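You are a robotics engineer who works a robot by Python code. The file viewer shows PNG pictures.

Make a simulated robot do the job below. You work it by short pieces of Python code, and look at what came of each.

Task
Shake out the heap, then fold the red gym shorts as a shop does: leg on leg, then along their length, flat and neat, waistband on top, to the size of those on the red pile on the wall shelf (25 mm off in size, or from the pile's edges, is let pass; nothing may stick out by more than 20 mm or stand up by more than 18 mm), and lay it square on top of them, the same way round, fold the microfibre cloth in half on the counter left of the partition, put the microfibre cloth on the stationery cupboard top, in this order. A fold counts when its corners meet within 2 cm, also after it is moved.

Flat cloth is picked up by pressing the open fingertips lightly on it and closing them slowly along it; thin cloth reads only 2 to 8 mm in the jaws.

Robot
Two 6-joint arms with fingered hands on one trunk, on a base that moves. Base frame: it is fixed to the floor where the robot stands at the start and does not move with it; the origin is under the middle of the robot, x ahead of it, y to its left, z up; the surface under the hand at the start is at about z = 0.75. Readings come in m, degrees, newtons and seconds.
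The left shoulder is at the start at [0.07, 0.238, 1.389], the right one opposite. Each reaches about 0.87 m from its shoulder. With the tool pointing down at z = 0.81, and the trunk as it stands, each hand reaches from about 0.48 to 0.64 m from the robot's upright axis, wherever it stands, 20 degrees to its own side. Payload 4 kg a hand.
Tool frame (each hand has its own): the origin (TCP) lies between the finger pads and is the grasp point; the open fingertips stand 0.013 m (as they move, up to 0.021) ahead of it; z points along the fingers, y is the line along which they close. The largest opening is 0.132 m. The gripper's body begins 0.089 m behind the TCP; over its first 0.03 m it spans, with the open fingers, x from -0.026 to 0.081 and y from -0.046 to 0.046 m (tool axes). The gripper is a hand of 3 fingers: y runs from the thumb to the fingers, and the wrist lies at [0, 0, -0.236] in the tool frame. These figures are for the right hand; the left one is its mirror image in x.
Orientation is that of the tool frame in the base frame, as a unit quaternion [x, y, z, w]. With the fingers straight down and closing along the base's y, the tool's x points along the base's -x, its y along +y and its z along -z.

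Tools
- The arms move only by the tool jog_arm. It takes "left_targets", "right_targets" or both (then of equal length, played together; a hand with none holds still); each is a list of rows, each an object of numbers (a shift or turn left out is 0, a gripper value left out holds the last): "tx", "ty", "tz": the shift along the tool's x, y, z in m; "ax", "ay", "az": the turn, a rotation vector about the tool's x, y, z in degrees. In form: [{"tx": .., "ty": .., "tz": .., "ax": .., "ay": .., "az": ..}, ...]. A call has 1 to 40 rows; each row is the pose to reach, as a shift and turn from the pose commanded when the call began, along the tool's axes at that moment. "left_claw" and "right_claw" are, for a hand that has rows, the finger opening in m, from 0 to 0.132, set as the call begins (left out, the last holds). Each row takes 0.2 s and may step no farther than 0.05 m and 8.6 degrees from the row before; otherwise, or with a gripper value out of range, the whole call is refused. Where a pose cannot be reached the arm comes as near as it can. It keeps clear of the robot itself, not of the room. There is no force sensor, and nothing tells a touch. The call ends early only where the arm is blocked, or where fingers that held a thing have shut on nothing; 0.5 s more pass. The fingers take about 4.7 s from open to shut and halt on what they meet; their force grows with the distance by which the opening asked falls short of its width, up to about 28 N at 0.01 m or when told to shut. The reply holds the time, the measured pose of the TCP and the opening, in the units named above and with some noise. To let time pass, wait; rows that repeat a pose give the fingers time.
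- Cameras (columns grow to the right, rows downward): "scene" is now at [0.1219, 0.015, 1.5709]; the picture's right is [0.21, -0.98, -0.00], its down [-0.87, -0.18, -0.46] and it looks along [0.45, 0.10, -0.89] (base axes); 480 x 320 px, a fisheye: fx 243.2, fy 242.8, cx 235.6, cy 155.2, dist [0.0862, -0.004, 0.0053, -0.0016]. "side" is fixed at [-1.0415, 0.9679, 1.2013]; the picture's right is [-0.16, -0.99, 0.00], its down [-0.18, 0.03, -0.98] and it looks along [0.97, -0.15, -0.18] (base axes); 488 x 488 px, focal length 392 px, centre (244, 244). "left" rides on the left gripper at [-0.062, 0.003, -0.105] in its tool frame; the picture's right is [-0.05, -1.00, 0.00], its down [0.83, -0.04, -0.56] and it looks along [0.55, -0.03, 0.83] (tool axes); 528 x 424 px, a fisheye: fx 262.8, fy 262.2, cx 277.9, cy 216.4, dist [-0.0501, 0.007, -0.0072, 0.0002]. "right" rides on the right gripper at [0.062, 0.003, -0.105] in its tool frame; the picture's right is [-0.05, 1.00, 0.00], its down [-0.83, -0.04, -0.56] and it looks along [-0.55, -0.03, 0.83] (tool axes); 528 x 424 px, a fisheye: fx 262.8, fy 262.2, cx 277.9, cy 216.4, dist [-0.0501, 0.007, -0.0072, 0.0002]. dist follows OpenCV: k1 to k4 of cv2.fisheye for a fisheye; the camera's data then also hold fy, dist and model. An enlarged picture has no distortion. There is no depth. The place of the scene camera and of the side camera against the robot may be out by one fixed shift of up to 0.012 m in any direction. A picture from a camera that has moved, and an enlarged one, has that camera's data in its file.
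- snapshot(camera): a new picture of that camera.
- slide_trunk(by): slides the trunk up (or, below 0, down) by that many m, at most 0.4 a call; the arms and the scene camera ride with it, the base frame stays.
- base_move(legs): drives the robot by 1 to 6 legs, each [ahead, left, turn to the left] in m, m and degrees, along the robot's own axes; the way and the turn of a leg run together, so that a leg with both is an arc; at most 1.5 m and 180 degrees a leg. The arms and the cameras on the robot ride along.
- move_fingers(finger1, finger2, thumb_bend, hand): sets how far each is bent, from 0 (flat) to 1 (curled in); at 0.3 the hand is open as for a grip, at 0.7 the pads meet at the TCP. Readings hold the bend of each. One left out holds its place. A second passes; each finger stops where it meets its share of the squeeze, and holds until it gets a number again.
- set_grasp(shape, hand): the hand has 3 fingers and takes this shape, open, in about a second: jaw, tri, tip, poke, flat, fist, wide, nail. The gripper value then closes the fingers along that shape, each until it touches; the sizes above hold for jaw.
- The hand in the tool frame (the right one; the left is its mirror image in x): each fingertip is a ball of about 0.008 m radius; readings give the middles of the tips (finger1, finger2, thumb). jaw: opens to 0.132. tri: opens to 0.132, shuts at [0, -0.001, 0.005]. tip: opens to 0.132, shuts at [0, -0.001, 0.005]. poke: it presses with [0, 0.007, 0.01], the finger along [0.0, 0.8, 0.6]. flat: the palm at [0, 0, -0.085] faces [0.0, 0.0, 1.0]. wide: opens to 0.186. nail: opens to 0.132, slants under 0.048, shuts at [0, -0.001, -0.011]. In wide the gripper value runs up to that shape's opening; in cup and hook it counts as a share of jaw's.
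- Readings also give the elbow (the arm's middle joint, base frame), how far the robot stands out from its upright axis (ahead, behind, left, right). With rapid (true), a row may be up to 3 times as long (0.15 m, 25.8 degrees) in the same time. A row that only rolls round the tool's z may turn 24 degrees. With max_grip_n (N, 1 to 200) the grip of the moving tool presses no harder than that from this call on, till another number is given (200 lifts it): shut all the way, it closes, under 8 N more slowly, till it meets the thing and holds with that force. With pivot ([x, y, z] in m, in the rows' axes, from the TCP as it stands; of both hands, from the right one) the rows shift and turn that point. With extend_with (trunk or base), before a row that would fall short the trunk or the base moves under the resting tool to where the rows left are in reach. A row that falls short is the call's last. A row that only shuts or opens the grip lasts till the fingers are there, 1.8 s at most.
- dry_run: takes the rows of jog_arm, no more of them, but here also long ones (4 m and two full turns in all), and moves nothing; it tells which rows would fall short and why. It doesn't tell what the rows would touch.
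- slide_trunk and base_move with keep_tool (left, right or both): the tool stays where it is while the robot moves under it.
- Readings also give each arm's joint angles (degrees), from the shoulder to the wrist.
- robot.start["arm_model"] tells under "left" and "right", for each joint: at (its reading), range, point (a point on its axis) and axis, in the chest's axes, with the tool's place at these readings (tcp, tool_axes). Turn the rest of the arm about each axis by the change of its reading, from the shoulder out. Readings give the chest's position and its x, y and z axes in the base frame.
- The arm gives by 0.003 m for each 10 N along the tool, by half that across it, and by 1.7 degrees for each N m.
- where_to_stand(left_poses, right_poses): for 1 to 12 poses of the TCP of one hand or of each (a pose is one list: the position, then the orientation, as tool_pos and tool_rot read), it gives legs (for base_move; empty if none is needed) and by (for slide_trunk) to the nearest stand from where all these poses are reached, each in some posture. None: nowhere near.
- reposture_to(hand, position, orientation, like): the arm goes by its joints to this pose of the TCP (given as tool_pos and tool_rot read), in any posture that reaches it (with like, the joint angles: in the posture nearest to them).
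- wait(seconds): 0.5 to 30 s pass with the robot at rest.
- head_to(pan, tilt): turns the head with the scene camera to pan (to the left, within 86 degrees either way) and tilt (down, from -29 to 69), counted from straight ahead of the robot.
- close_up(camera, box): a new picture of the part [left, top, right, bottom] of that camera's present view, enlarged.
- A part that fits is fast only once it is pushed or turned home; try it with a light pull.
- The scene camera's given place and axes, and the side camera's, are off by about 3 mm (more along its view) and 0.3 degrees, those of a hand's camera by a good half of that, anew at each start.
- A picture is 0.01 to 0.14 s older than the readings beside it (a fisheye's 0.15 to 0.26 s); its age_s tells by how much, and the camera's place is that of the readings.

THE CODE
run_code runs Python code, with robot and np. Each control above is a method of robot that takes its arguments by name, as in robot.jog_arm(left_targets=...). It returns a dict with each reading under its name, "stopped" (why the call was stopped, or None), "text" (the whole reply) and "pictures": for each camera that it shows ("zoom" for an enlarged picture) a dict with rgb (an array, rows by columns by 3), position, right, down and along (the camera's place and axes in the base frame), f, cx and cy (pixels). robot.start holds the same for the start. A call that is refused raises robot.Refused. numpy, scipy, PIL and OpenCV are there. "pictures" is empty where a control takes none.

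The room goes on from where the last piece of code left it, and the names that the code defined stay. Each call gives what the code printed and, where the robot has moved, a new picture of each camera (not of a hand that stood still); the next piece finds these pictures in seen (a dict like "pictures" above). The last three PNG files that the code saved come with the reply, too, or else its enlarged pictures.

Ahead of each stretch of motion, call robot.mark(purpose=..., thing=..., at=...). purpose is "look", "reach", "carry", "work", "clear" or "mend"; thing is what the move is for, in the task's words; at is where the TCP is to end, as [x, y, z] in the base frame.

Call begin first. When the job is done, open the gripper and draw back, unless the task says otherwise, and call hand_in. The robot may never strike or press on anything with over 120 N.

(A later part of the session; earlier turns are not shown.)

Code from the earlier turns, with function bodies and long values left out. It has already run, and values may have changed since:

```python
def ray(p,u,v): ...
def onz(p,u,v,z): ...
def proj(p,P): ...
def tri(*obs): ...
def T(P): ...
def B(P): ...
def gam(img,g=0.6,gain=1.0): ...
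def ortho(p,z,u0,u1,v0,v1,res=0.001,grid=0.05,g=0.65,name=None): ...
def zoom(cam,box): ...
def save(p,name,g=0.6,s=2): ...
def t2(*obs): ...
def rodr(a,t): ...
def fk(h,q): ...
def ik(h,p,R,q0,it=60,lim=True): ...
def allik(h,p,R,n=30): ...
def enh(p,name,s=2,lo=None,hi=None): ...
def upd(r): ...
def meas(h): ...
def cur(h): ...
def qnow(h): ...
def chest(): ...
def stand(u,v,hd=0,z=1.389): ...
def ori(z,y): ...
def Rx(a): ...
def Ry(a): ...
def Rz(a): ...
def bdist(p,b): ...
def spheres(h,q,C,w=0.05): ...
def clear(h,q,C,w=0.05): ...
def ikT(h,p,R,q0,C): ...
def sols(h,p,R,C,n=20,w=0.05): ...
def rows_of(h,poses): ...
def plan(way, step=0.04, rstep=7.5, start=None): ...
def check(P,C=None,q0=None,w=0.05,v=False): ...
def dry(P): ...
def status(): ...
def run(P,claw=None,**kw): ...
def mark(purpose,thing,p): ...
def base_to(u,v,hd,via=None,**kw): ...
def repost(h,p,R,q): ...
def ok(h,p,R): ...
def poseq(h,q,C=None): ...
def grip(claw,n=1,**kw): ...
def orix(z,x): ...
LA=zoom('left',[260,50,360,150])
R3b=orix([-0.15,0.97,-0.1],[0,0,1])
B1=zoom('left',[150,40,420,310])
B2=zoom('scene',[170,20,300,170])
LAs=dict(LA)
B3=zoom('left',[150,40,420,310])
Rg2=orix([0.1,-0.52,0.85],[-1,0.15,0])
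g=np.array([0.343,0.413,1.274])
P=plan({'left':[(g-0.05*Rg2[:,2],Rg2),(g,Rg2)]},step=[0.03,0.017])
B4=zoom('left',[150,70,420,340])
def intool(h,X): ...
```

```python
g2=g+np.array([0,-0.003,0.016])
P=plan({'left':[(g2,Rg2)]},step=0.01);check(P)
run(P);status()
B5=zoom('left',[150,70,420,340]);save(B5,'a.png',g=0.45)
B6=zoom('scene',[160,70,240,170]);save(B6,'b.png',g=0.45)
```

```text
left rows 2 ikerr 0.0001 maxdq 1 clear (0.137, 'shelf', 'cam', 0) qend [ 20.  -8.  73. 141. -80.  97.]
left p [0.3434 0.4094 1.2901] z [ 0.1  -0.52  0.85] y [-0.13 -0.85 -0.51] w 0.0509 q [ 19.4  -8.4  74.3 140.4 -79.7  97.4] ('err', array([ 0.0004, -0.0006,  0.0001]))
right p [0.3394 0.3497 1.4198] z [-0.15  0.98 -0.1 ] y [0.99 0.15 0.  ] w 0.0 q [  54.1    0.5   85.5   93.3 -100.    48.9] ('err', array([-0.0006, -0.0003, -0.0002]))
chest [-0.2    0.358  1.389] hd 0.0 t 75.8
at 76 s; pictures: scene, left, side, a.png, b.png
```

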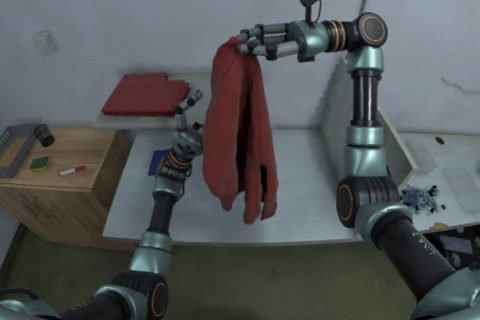

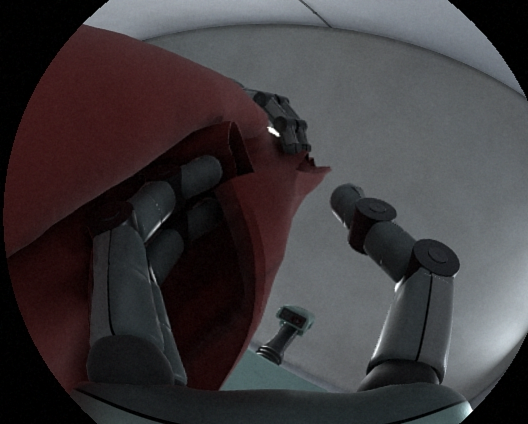

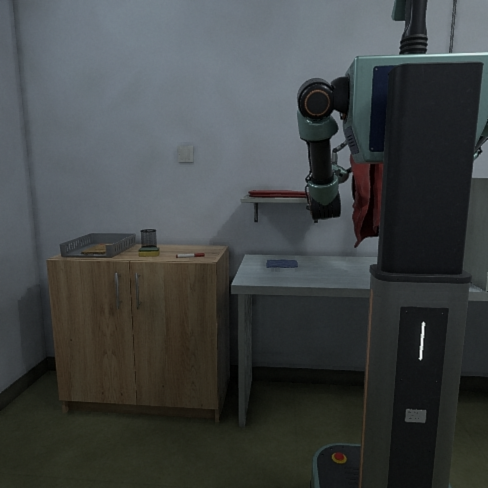

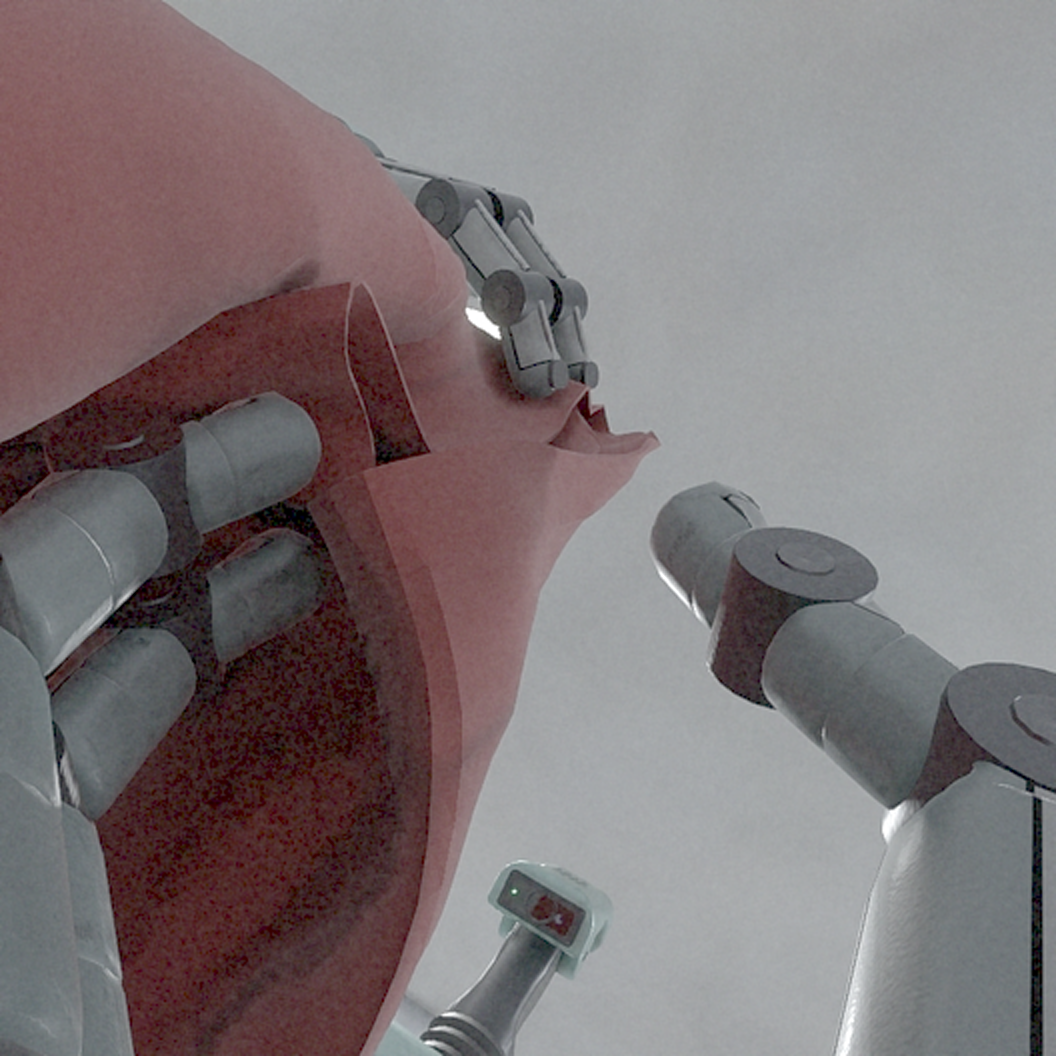

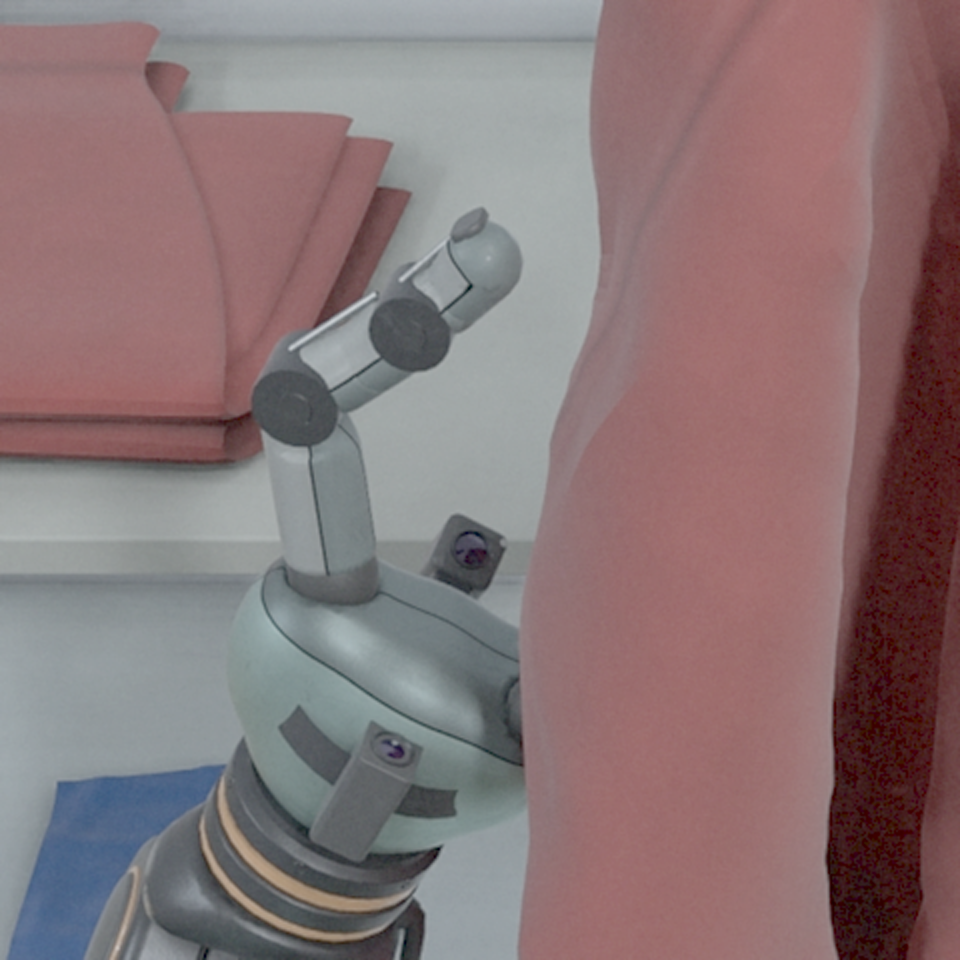

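```python
X,r=t2((B5,370/2,467/2),(B6,552/2,440/2));print(X,r,intool('left',X))
r=grip({'left':0.0});status()
B7=zoom('left',[150,70,420,340]);save(B7,'a.png',g=0.45)
B8=zoom('scene',[160,70,240,170]);save(B8,'b.png',g=0.45)
```

```text
[0.3723 0.424  1.2416] [0.0038, 0.0038] [-0.0352  0.0086 -0.0456]
left p [0.3435 0.4097 1.29  ] z [ 0.1  -0.52  0.85] y [-0.13 -0.85 -0.51] w 0.0 q [ 19.4  -8.5  74.3 140.5 -79.7  97.4] ('err', array([ 0.0005, -0.0003,  0.    ]))
right p [0.3395 0.3499 1.4196] z [-0.15  0.98 -0.1 ] y [0.99 0.15 0.  ] w 0.0 q [  54.1    0.5   85.5   93.3 -100.    48.9] ('err', array([-0.0005, -0.0001, -0.0004]))
chest [-0.2    0.358  1.389] hd 0.0 t 80.0
at 81 s; pictures: scene, left, side, a.png, b.png
```

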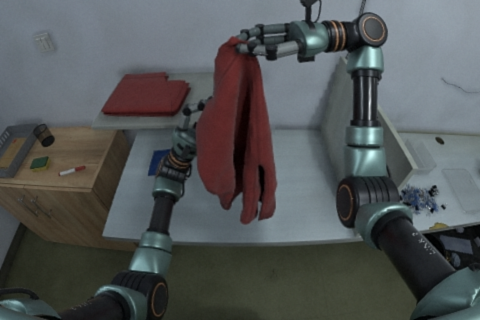

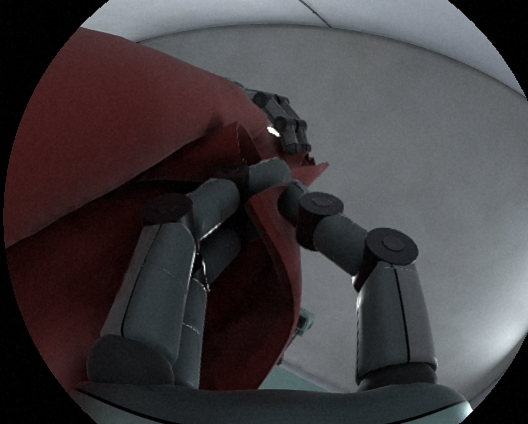

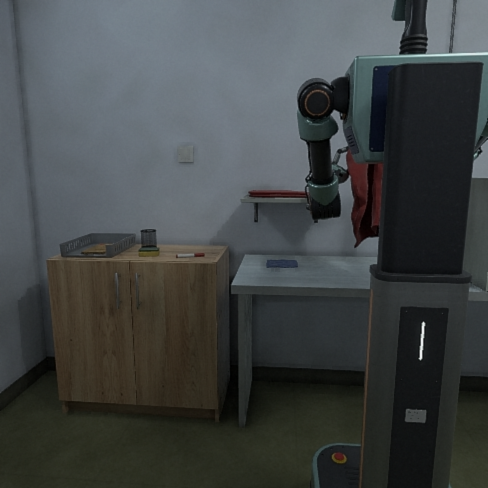

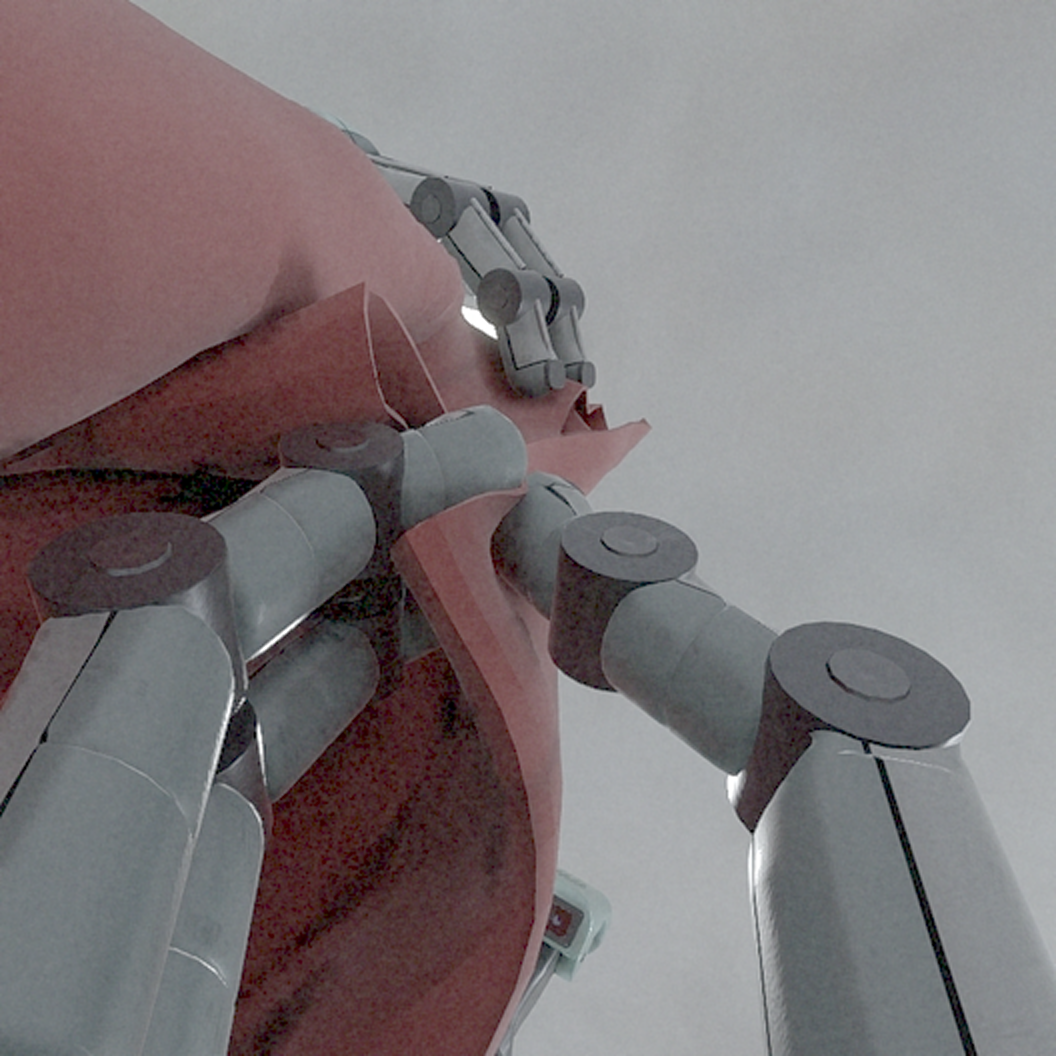

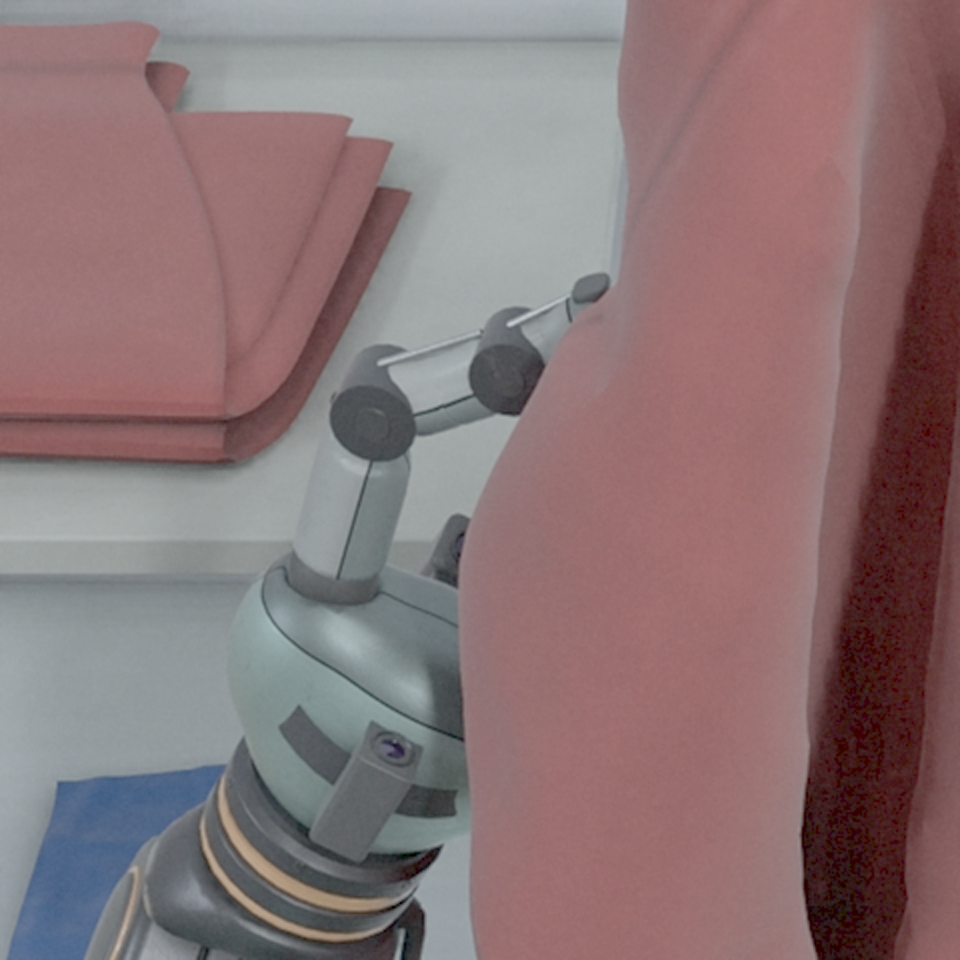

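```python
RL3=orix([0.3,-0.95,0.0],[0,0,-1])
Rm=orix([0.2,-0.85,0.5],[-0.6,0,-0.8])
R4=orix([0.3,0.9,-0.2],[0,0,1])
P=plan({'left':[([0.34,0.46,1.36],Rm),([0.35,0.47,1.45],RL3)],'right':[([0.34,0.33,1.42],R3b),([0.35,0.30,1.43],R4)]},step=0.03,rstep=7)
check(P,w=0);dry(P)
mark('work','red gym shorts',[0.35,0.47,1.45])
run(P);status()
```

```text
left rows 19 ikerr 0.0000 maxdq 4 clear (0.143, 'shelf', 'wrist', 1) qend [ 44.  23. 106.  96. -75.  62.]
right rows 19 ikerr 0.0001 maxdq 3 clear (0.152, 'part', 'fore', 15) qend [ 49.   9. 108.  77. -91.  69.]
arm-arm 0.110
every row is in reach
left fingertips at the last pose, as now bent (base frame): [[0.458, 0.364, 1.462], [0.46, 0.362, 1.438], [0.449, 0.363, 1.45]]
right fingertips at the last pose, as now bent (base frame): [[0.419, 0.208, 1.441], [0.418, 0.204, 1.417], [0.406, 0.212, 1.429]]
left p [0.35   0.4665 1.4504] z [ 0.3  -0.95  0.  ] y [0.95 0.3  0.  ] w 0.0 q [ 43.5  22.  107.6  95.4 -74.8  62.4] ('err', array([-0.    , -0.0035,  0.0004]))
right p [0.3488 0.3036 1.4309] z [ 0.31  0.93 -0.2 ] y [ 0.95 -0.31  0.  ] w 0.0 q [ 48.3   8.8 109.3  77.  -90.9  69.1] ('err', array([-0.0012,  0.0036,  0.0009]))
chest [-0.2    0.359  1.389] hd 0.0 t 85.3
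at 85 s; pictures: scene, right, left, side
```

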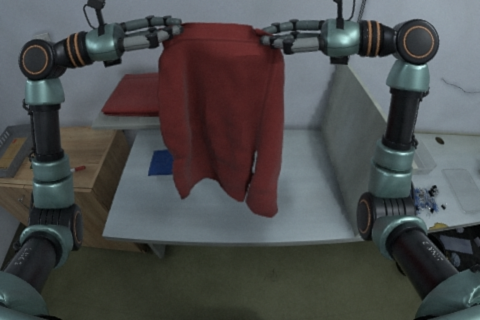

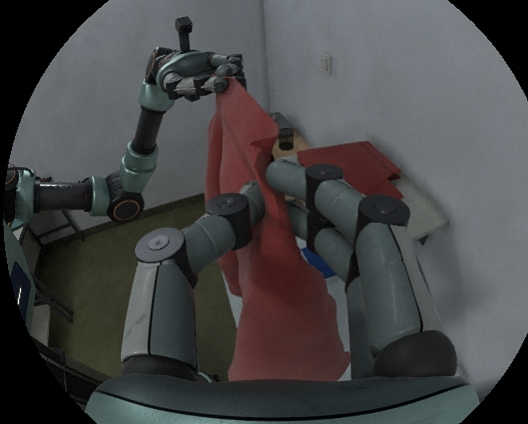

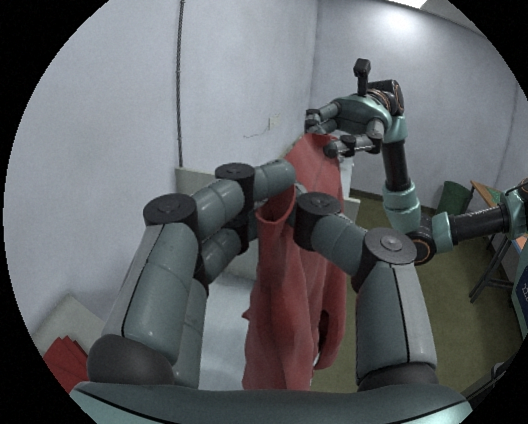

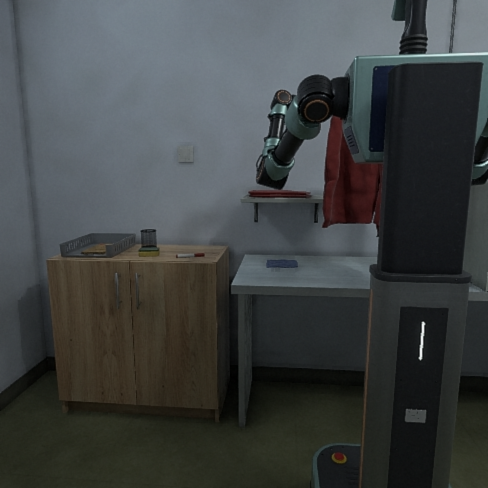

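```python
RL4=orix([0.25,-0.93,-0.25],[0,0,-1])
P=plan({'left':[([0.35,0.38,1.52],RL4)],'right':[([0.35,0.30,1.40],R4)]},step=0.025)
q=check(P,w=0)
mark('work','red gym shorts',[0.35,0.38,1.52])
run(P)
mark('clear','red gym shorts',[0.32,0.17,1.15])
grip({'right':0.07})
R5=orix([0.35,0.93,0.05],[0,0,1])
P=plan({'right':[([0.325,0.20,1.40],R4),([0.31,0.17,1.17],R5)]},step=0.035)
check(P,w=0.07);dry(P)
```

```text
left rows 5 ikerr 0.0000 maxdq 6 clear (0.345, 'shelf', 'fore', 1) qend [  66.    1.   97.   72. -100.   74.]
right rows 5 ikerr 0.0001 maxdq 1 clear (0.146, 'part', 'fore', 4) qend [ 44.   9. 109.  77. -90.  66.]
arm-arm 0.115
right rows 10 ikerr 0.0000 maxdq 9 clear (-0.006, 'part', 'wrist', 9) qend [  3.  34.  99. 123. -64.  10.]
every row is in reach
right fingertips at the last pose, as now bent (base frame): [[0.379, 0.066, 1.182], [0.381, 0.068, 1.158], [0.308, 0.116, 1.17]]
at 88 s; pictures: scene, right, left, side
```

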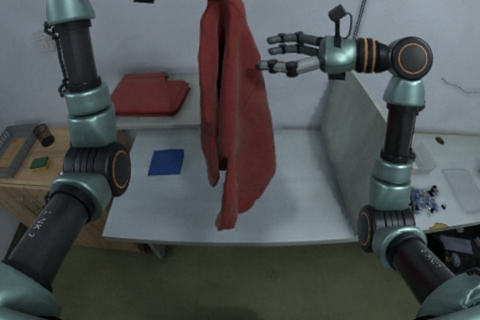

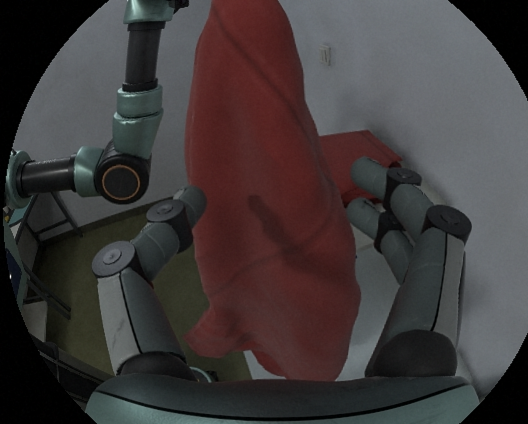

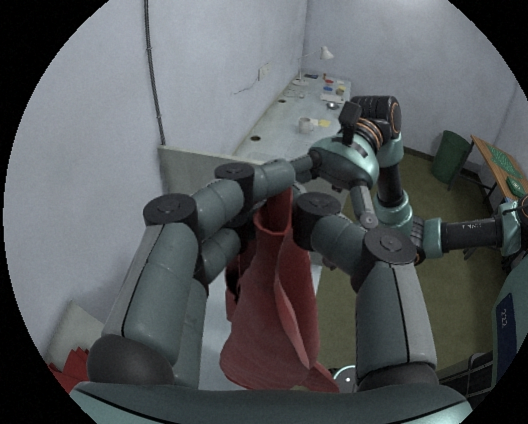

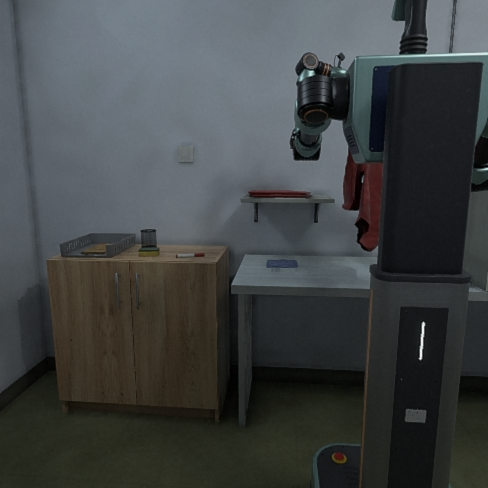

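```python
upd(robot.wait(seconds=1.0))
C1=zoom('left',[190,210,360,400]);save(C1,'a.png',g=0.5)
C2=zoom('right',[170,80,400,390]);enh(C2,'b.png')
C3=zoom('scene',[150,0,330,235]);enh(C3,'c.png')
```

```text
at 93 s; pictures: scene, side, a.png, b.png, c.png
```

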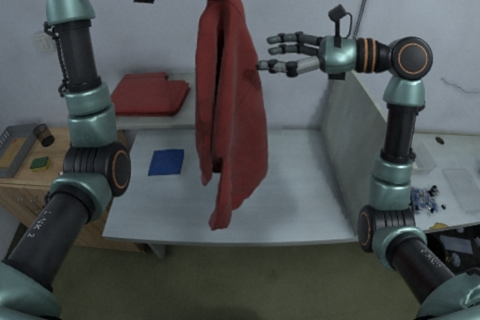

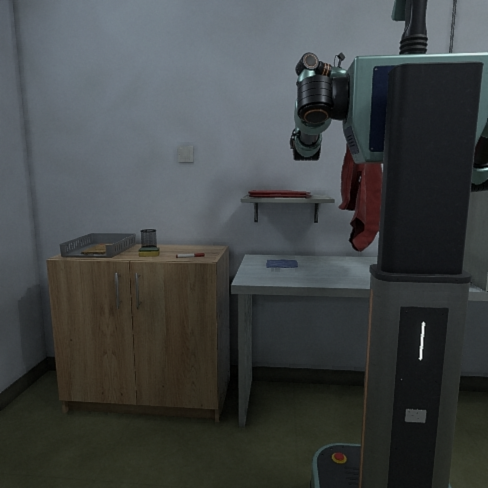

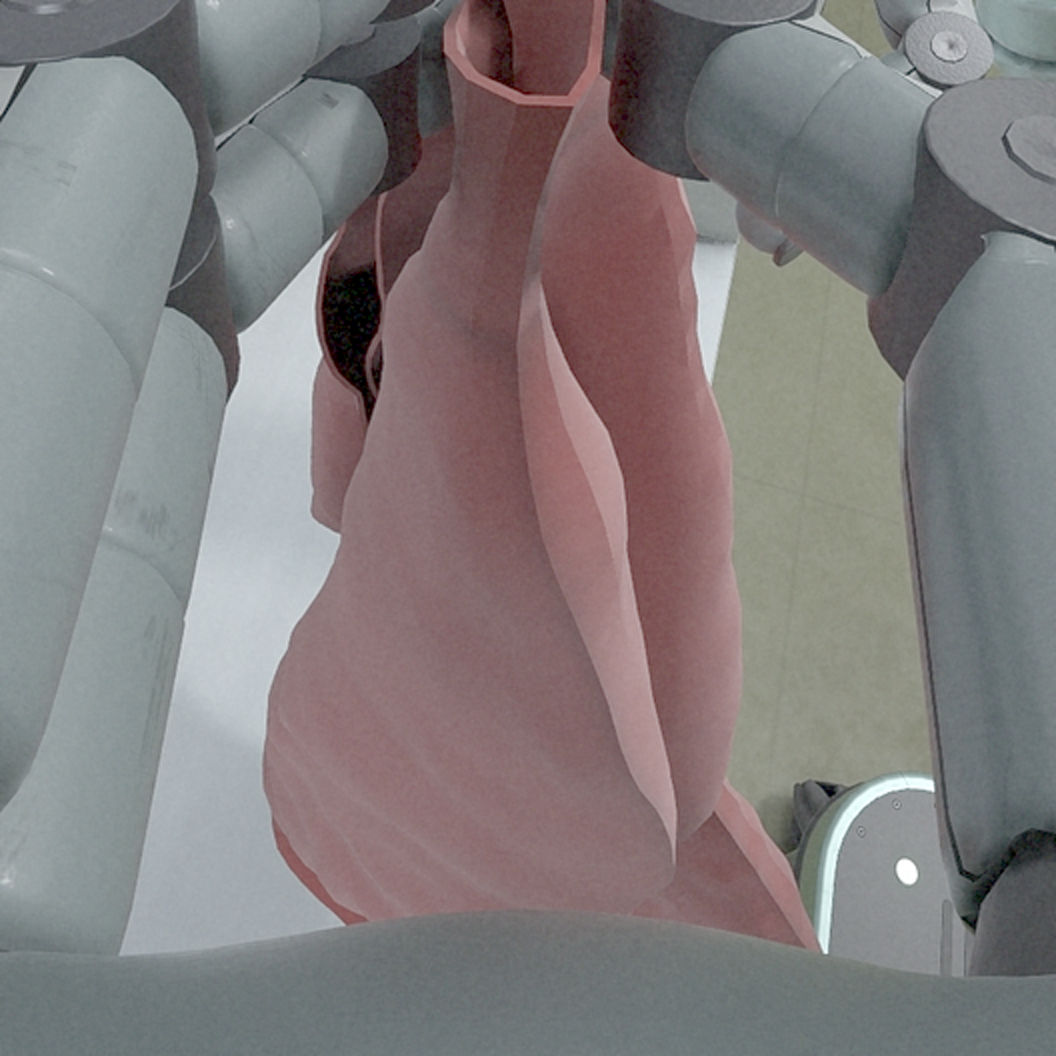

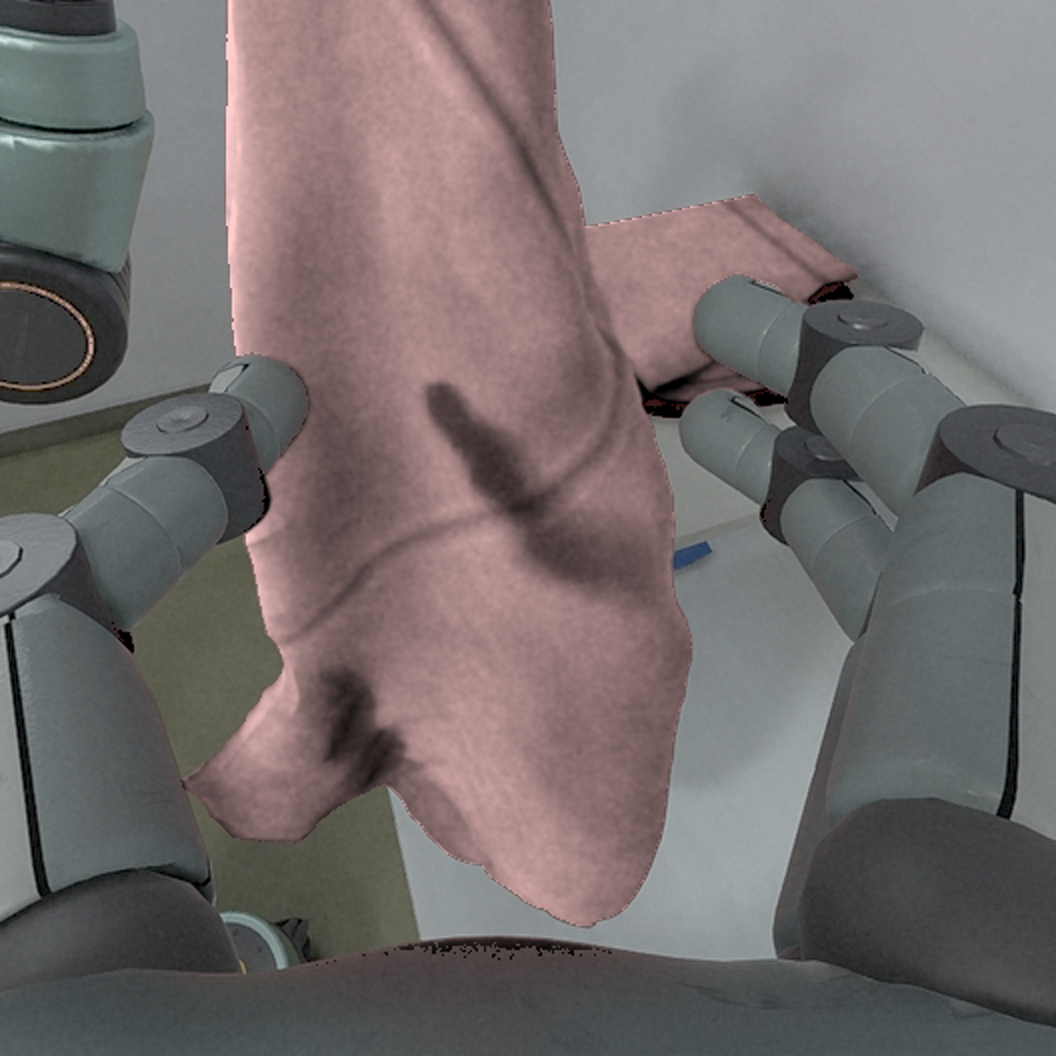

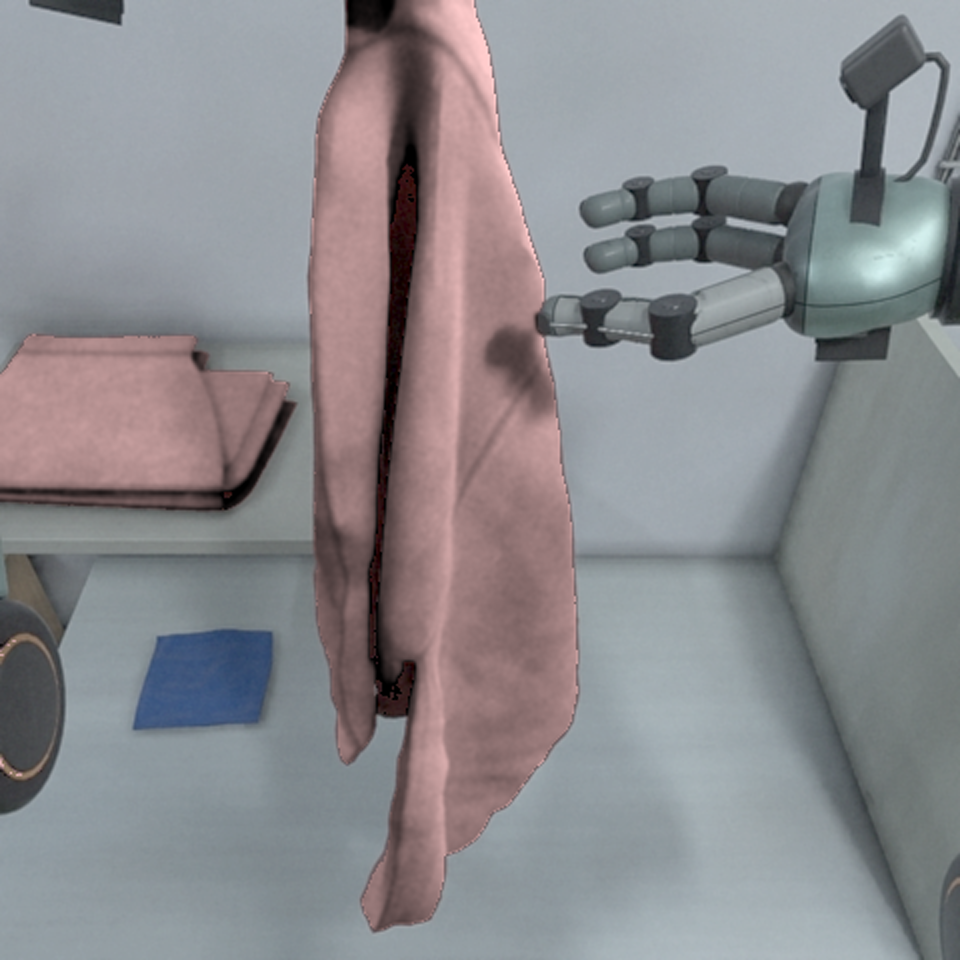

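```python
Cn=stand(-0.09,0.36)
RL5=orix([-0.6,-0.78,0.12],[0,0,-1])
RR6=orix([0.6,0.55,0.55],[0.4,0.4,-0.8]) 
RR7=orix([0.6,0.55,0.55],[-0.4,-0.4,0.8])
print(sols('left',[0.34,0.38,1.56],RL5,Cn,w=0))
for R in(RR6,RR7):print(sols('right',[0.33,0.21,1.15],R,Cn))
print(sols('left',*cur('left'),Cn),sols('right',[0.33,0.21,1.15],RR7,chest()))
```

```text
[(array([  66.,   -4.,   80.,  -59.,  103., -118.]), (0.259, 'shelf', 'upper')), (array([  66.,   -4.,   80.,  121., -103.,   62.]), (0.259, 'shelf', 'upper'))]
[(array([-24.,  10., 106., -31.,  56., -39.]), (0.124, 'part', 'wrist'))]
[(array([-24.,  10., 106., -31.,  56., 141.]), (0.124, 'part', 'wrist')), (array([-24.,  10., 106., 149., -56., -39.]), (0.124, 'part', 'wrist'))]
[(array([  61.,    1.,  121.,   77., -104.,   92.]), (0.25, 'shelf', 'upper')), (array([  61.,    1.,  121., -103.,  105.,  -88.]), (0.25, 'shelf', 'upper'))] [(array([ -4.,   7.,  90., -36.,  55., 147.]), (0.124, 'part', 'wrist')), (array([ -4.,   7.,  90., 144., -55., -34.]), (0.124, 'part', 'wrist'))]
at 93 s; pictures: none, as the robot has not moved
```

```python
print(sols('right',*cur('right'),Cn))
mark('reach','red gym shorts',[0.34,0.19,1.13])
base_to(-0.10,0.36,0,keep_tool='both');status()
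RR6=orix([0.5,0.55,0.67],[1,0.2,-0.3])
Rmid=orix([0.45,0.88,0.1],[0.6,-0.3,0.75])
P=plan({'left':[([0.345,0.38,1.54],orix([-0.2,-0.97,-0.05],[0,0,-1])),([0.34,0.38,1.56],RL5)],'right':[([0.36,0.22,1.31],Rmid),([0.34,0.19,1.13],RR6)]},step=0.035)
check(P,w=0.07);dry(P)
```

```text
[(array([ 34.,  19., 133., -97.,  85., -99.]), (0.081, 'part', 'upper')), (array([ 34.,  19., 133.,  83., -85.,  81.]), (0.081, 'part', 'upper'))]
left p [0.3489 0.3796 1.5201] z [ 0.26 -0.93 -0.25] y [0.96 0.27 0.  ] w 0.0 q [  61.9    1.4  120.8   76.9 -104.5   92.7] 
right p [0.3466 0.2999 1.4002] z [ 0.31  0.93 -0.21] y [ 0.95 -0.31  0.  ] w 0.0707 q [ 34.5  19.  133.9  83.2 -85.3  81.8] 
chest [-0.093  0.356  1.389] hd 0.3 t 96.2
left rows 21 ikerr 0.0002 maxdq 4 clear (0.253, 'shelf', 'upper', 0) qend [  67.   -4.   79.  122. -104.   62.]
right rows 21 ikerr 0.0001 maxdq 10 clear (0.033, 'part', 'wrist', 10) qend [-15.  10.  91. 155. -71. 101.]
arm-arm 0.129
every row is in reach
left fingertips at the last pose, as now bent (base frame): [[0.423, 0.282, 1.572], [0.421, 0.276, 1.549], [0.418, 0.286, 1.56]]
right fingertips at the last pose, as now bent (base frame): [[0.386, 0.136, 1.106], [0.368, 0.142, 1.121], [0.384, 0.061, 1.153]]
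at 96 s; pictures: scene, side
```

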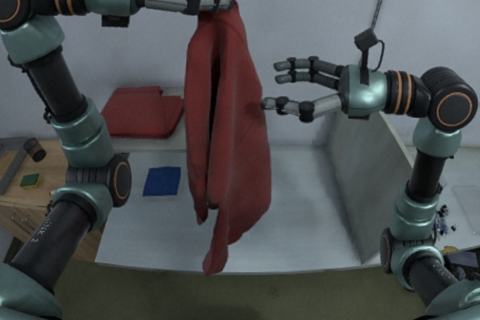

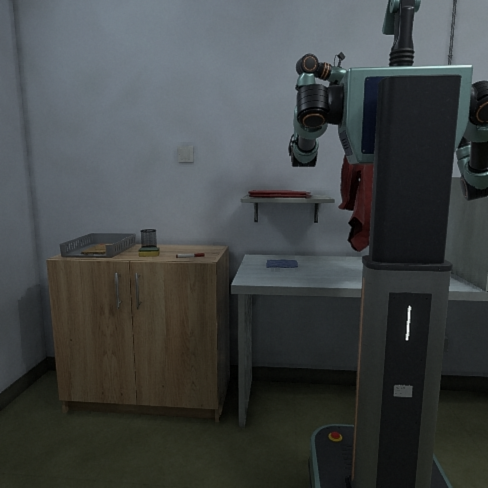

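```python
Rmid=orix([0.65,0.72,0.2],[0.6,-0.3,0.75])
P=plan({'left':[([0.345,0.39,1.54],orix([-0.2,-0.97,-0.05],[0,0,-1])),([0.34,0.39,1.56],RL5)],'right':[([0.38,0.235,1.32],Rmid),([0.35,0.19,1.14],RR6)]},step=0.035)
check(P,w=0.07)
run(P);upd(robot.wait(seconds=1.5));status()
save(robot.snapshot(camera='right')['pictures']['right'],'a.png',g=0.45)
C3=zoom('scene',[140,0,360,280]);enh(C3,'c.png')
```

```text
left rows 22 ikerr 0.0002 maxdq 4 clear (0.253, 'shelf', 'upper', 0) qend [  67.   -3.   79.  123. -104.   62.]
right rows 22 ikerr 0.0001 maxdq 14 clear (0.067, 'part', 'wrist', 14) qend [-14.  10.  92. 154. -69. 102.]
arm-arm 0.125
left p [0.3412 0.3904 1.5595] z [-0.61 -0.78  0.12] y [ 0.79 -0.61  0.  ] w 0.0 q [  66.6   -2.9   79.1  123.3 -103.9   62.2] ('err', array([ 0.0012,  0.0004, -0.0005]))
right p [0.3505 0.1899 1.1393] z [0.5  0.55 0.67] y [-0.31  0.83 -0.46] w 0.0707 q [-14.2  10.4  92.5 154.6 -69.  102. ] ('err', array([ 0.0005, -0.0001, -0.0007]))
chest [-0.092  0.356  1.389] hd 0.3 t 105.5
at 106 s; pictures: scene, right, left, side, a.png, c.png
```

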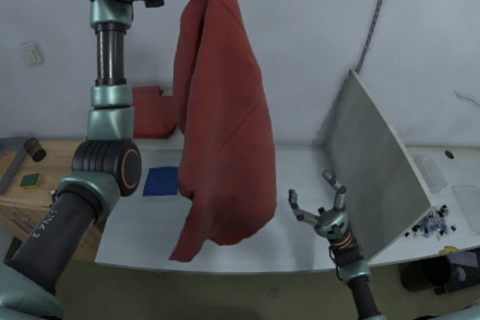

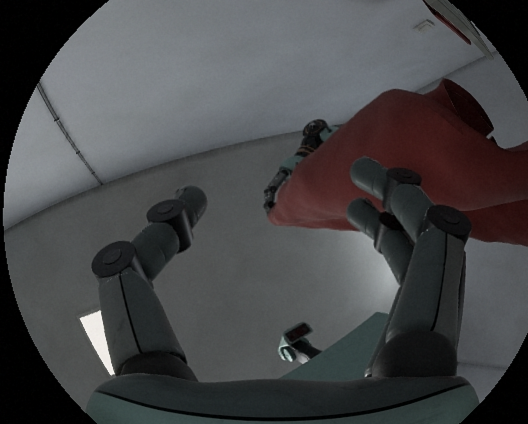

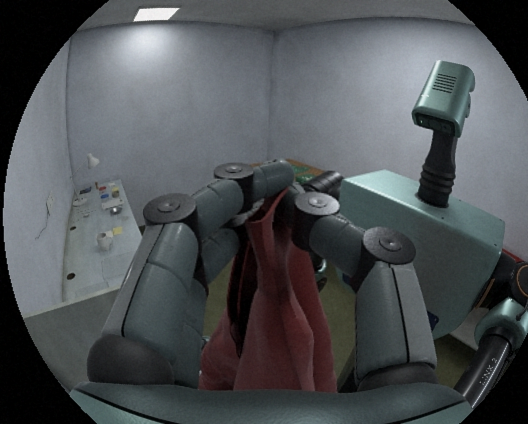

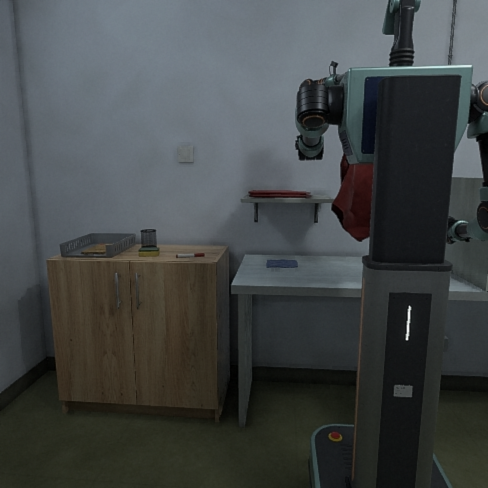

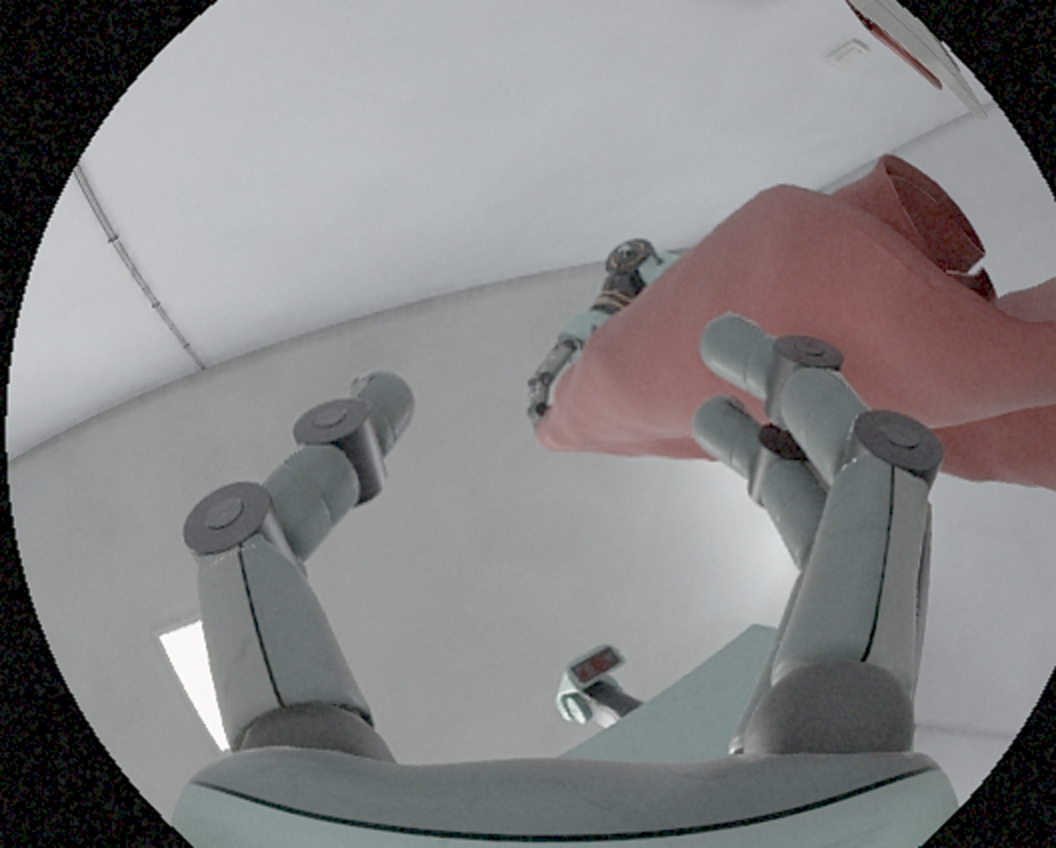

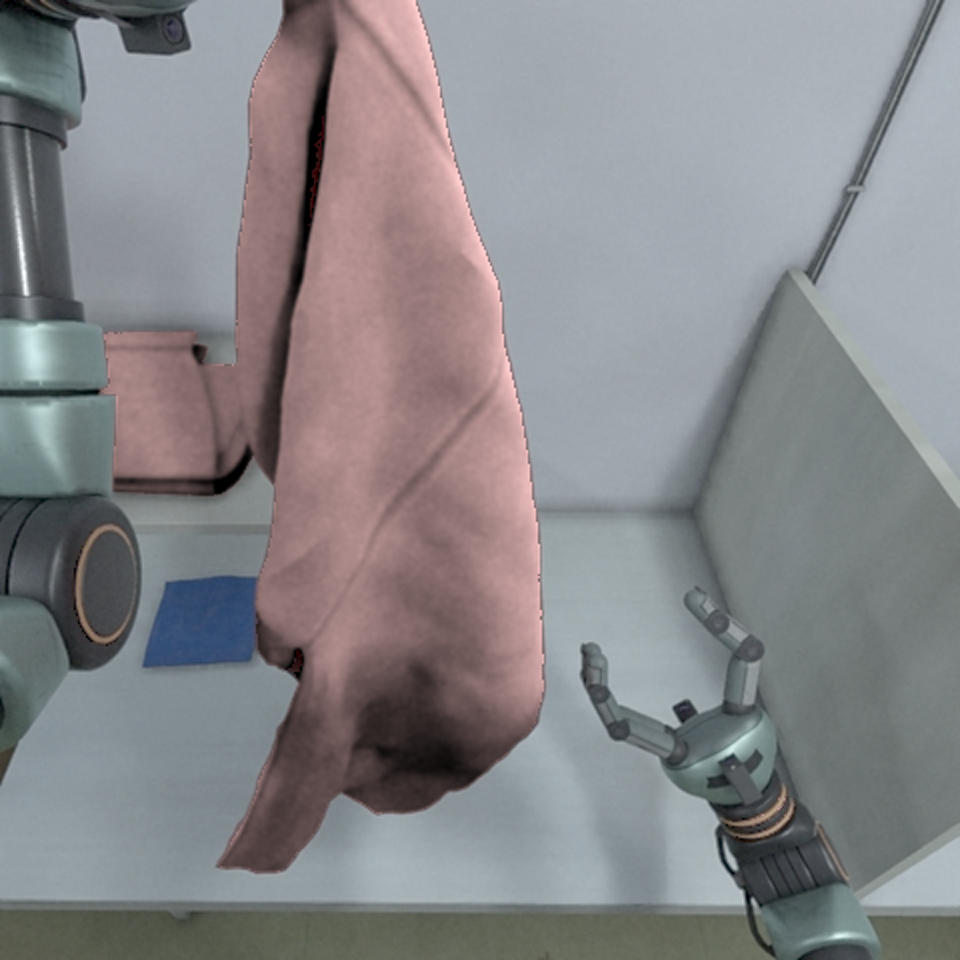

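```python
D1=zoom('left',[180,200,370,400]);save(D1,'a.png',g=0.42)
D2=zoom('right',[270,40,528,280]);enh(D2,'b.png')
D3=zoom('side',[300,130,410,260]);enh(D3,'c.png')
for n,u,v in(('tube',885,160),('tube2',982,255),('bulge',780,187)):
    o,d=ray(robot.snapshot(camera='right')['pictures']['right'],u/2,v/2);print(n,T(o),T(d))
```

```text
tube [0.3465 0.1332 1.0322] [0.2308 0.9308 0.2836]
tube2 [0.3465 0.1332 1.0322] [0.0172 0.9819 0.1885]
bulge [0.3465 0.1332 1.0322] [0.2566 0.8394 0.4791]
at 108 s; pictures: a.png, b.png, c.png
```

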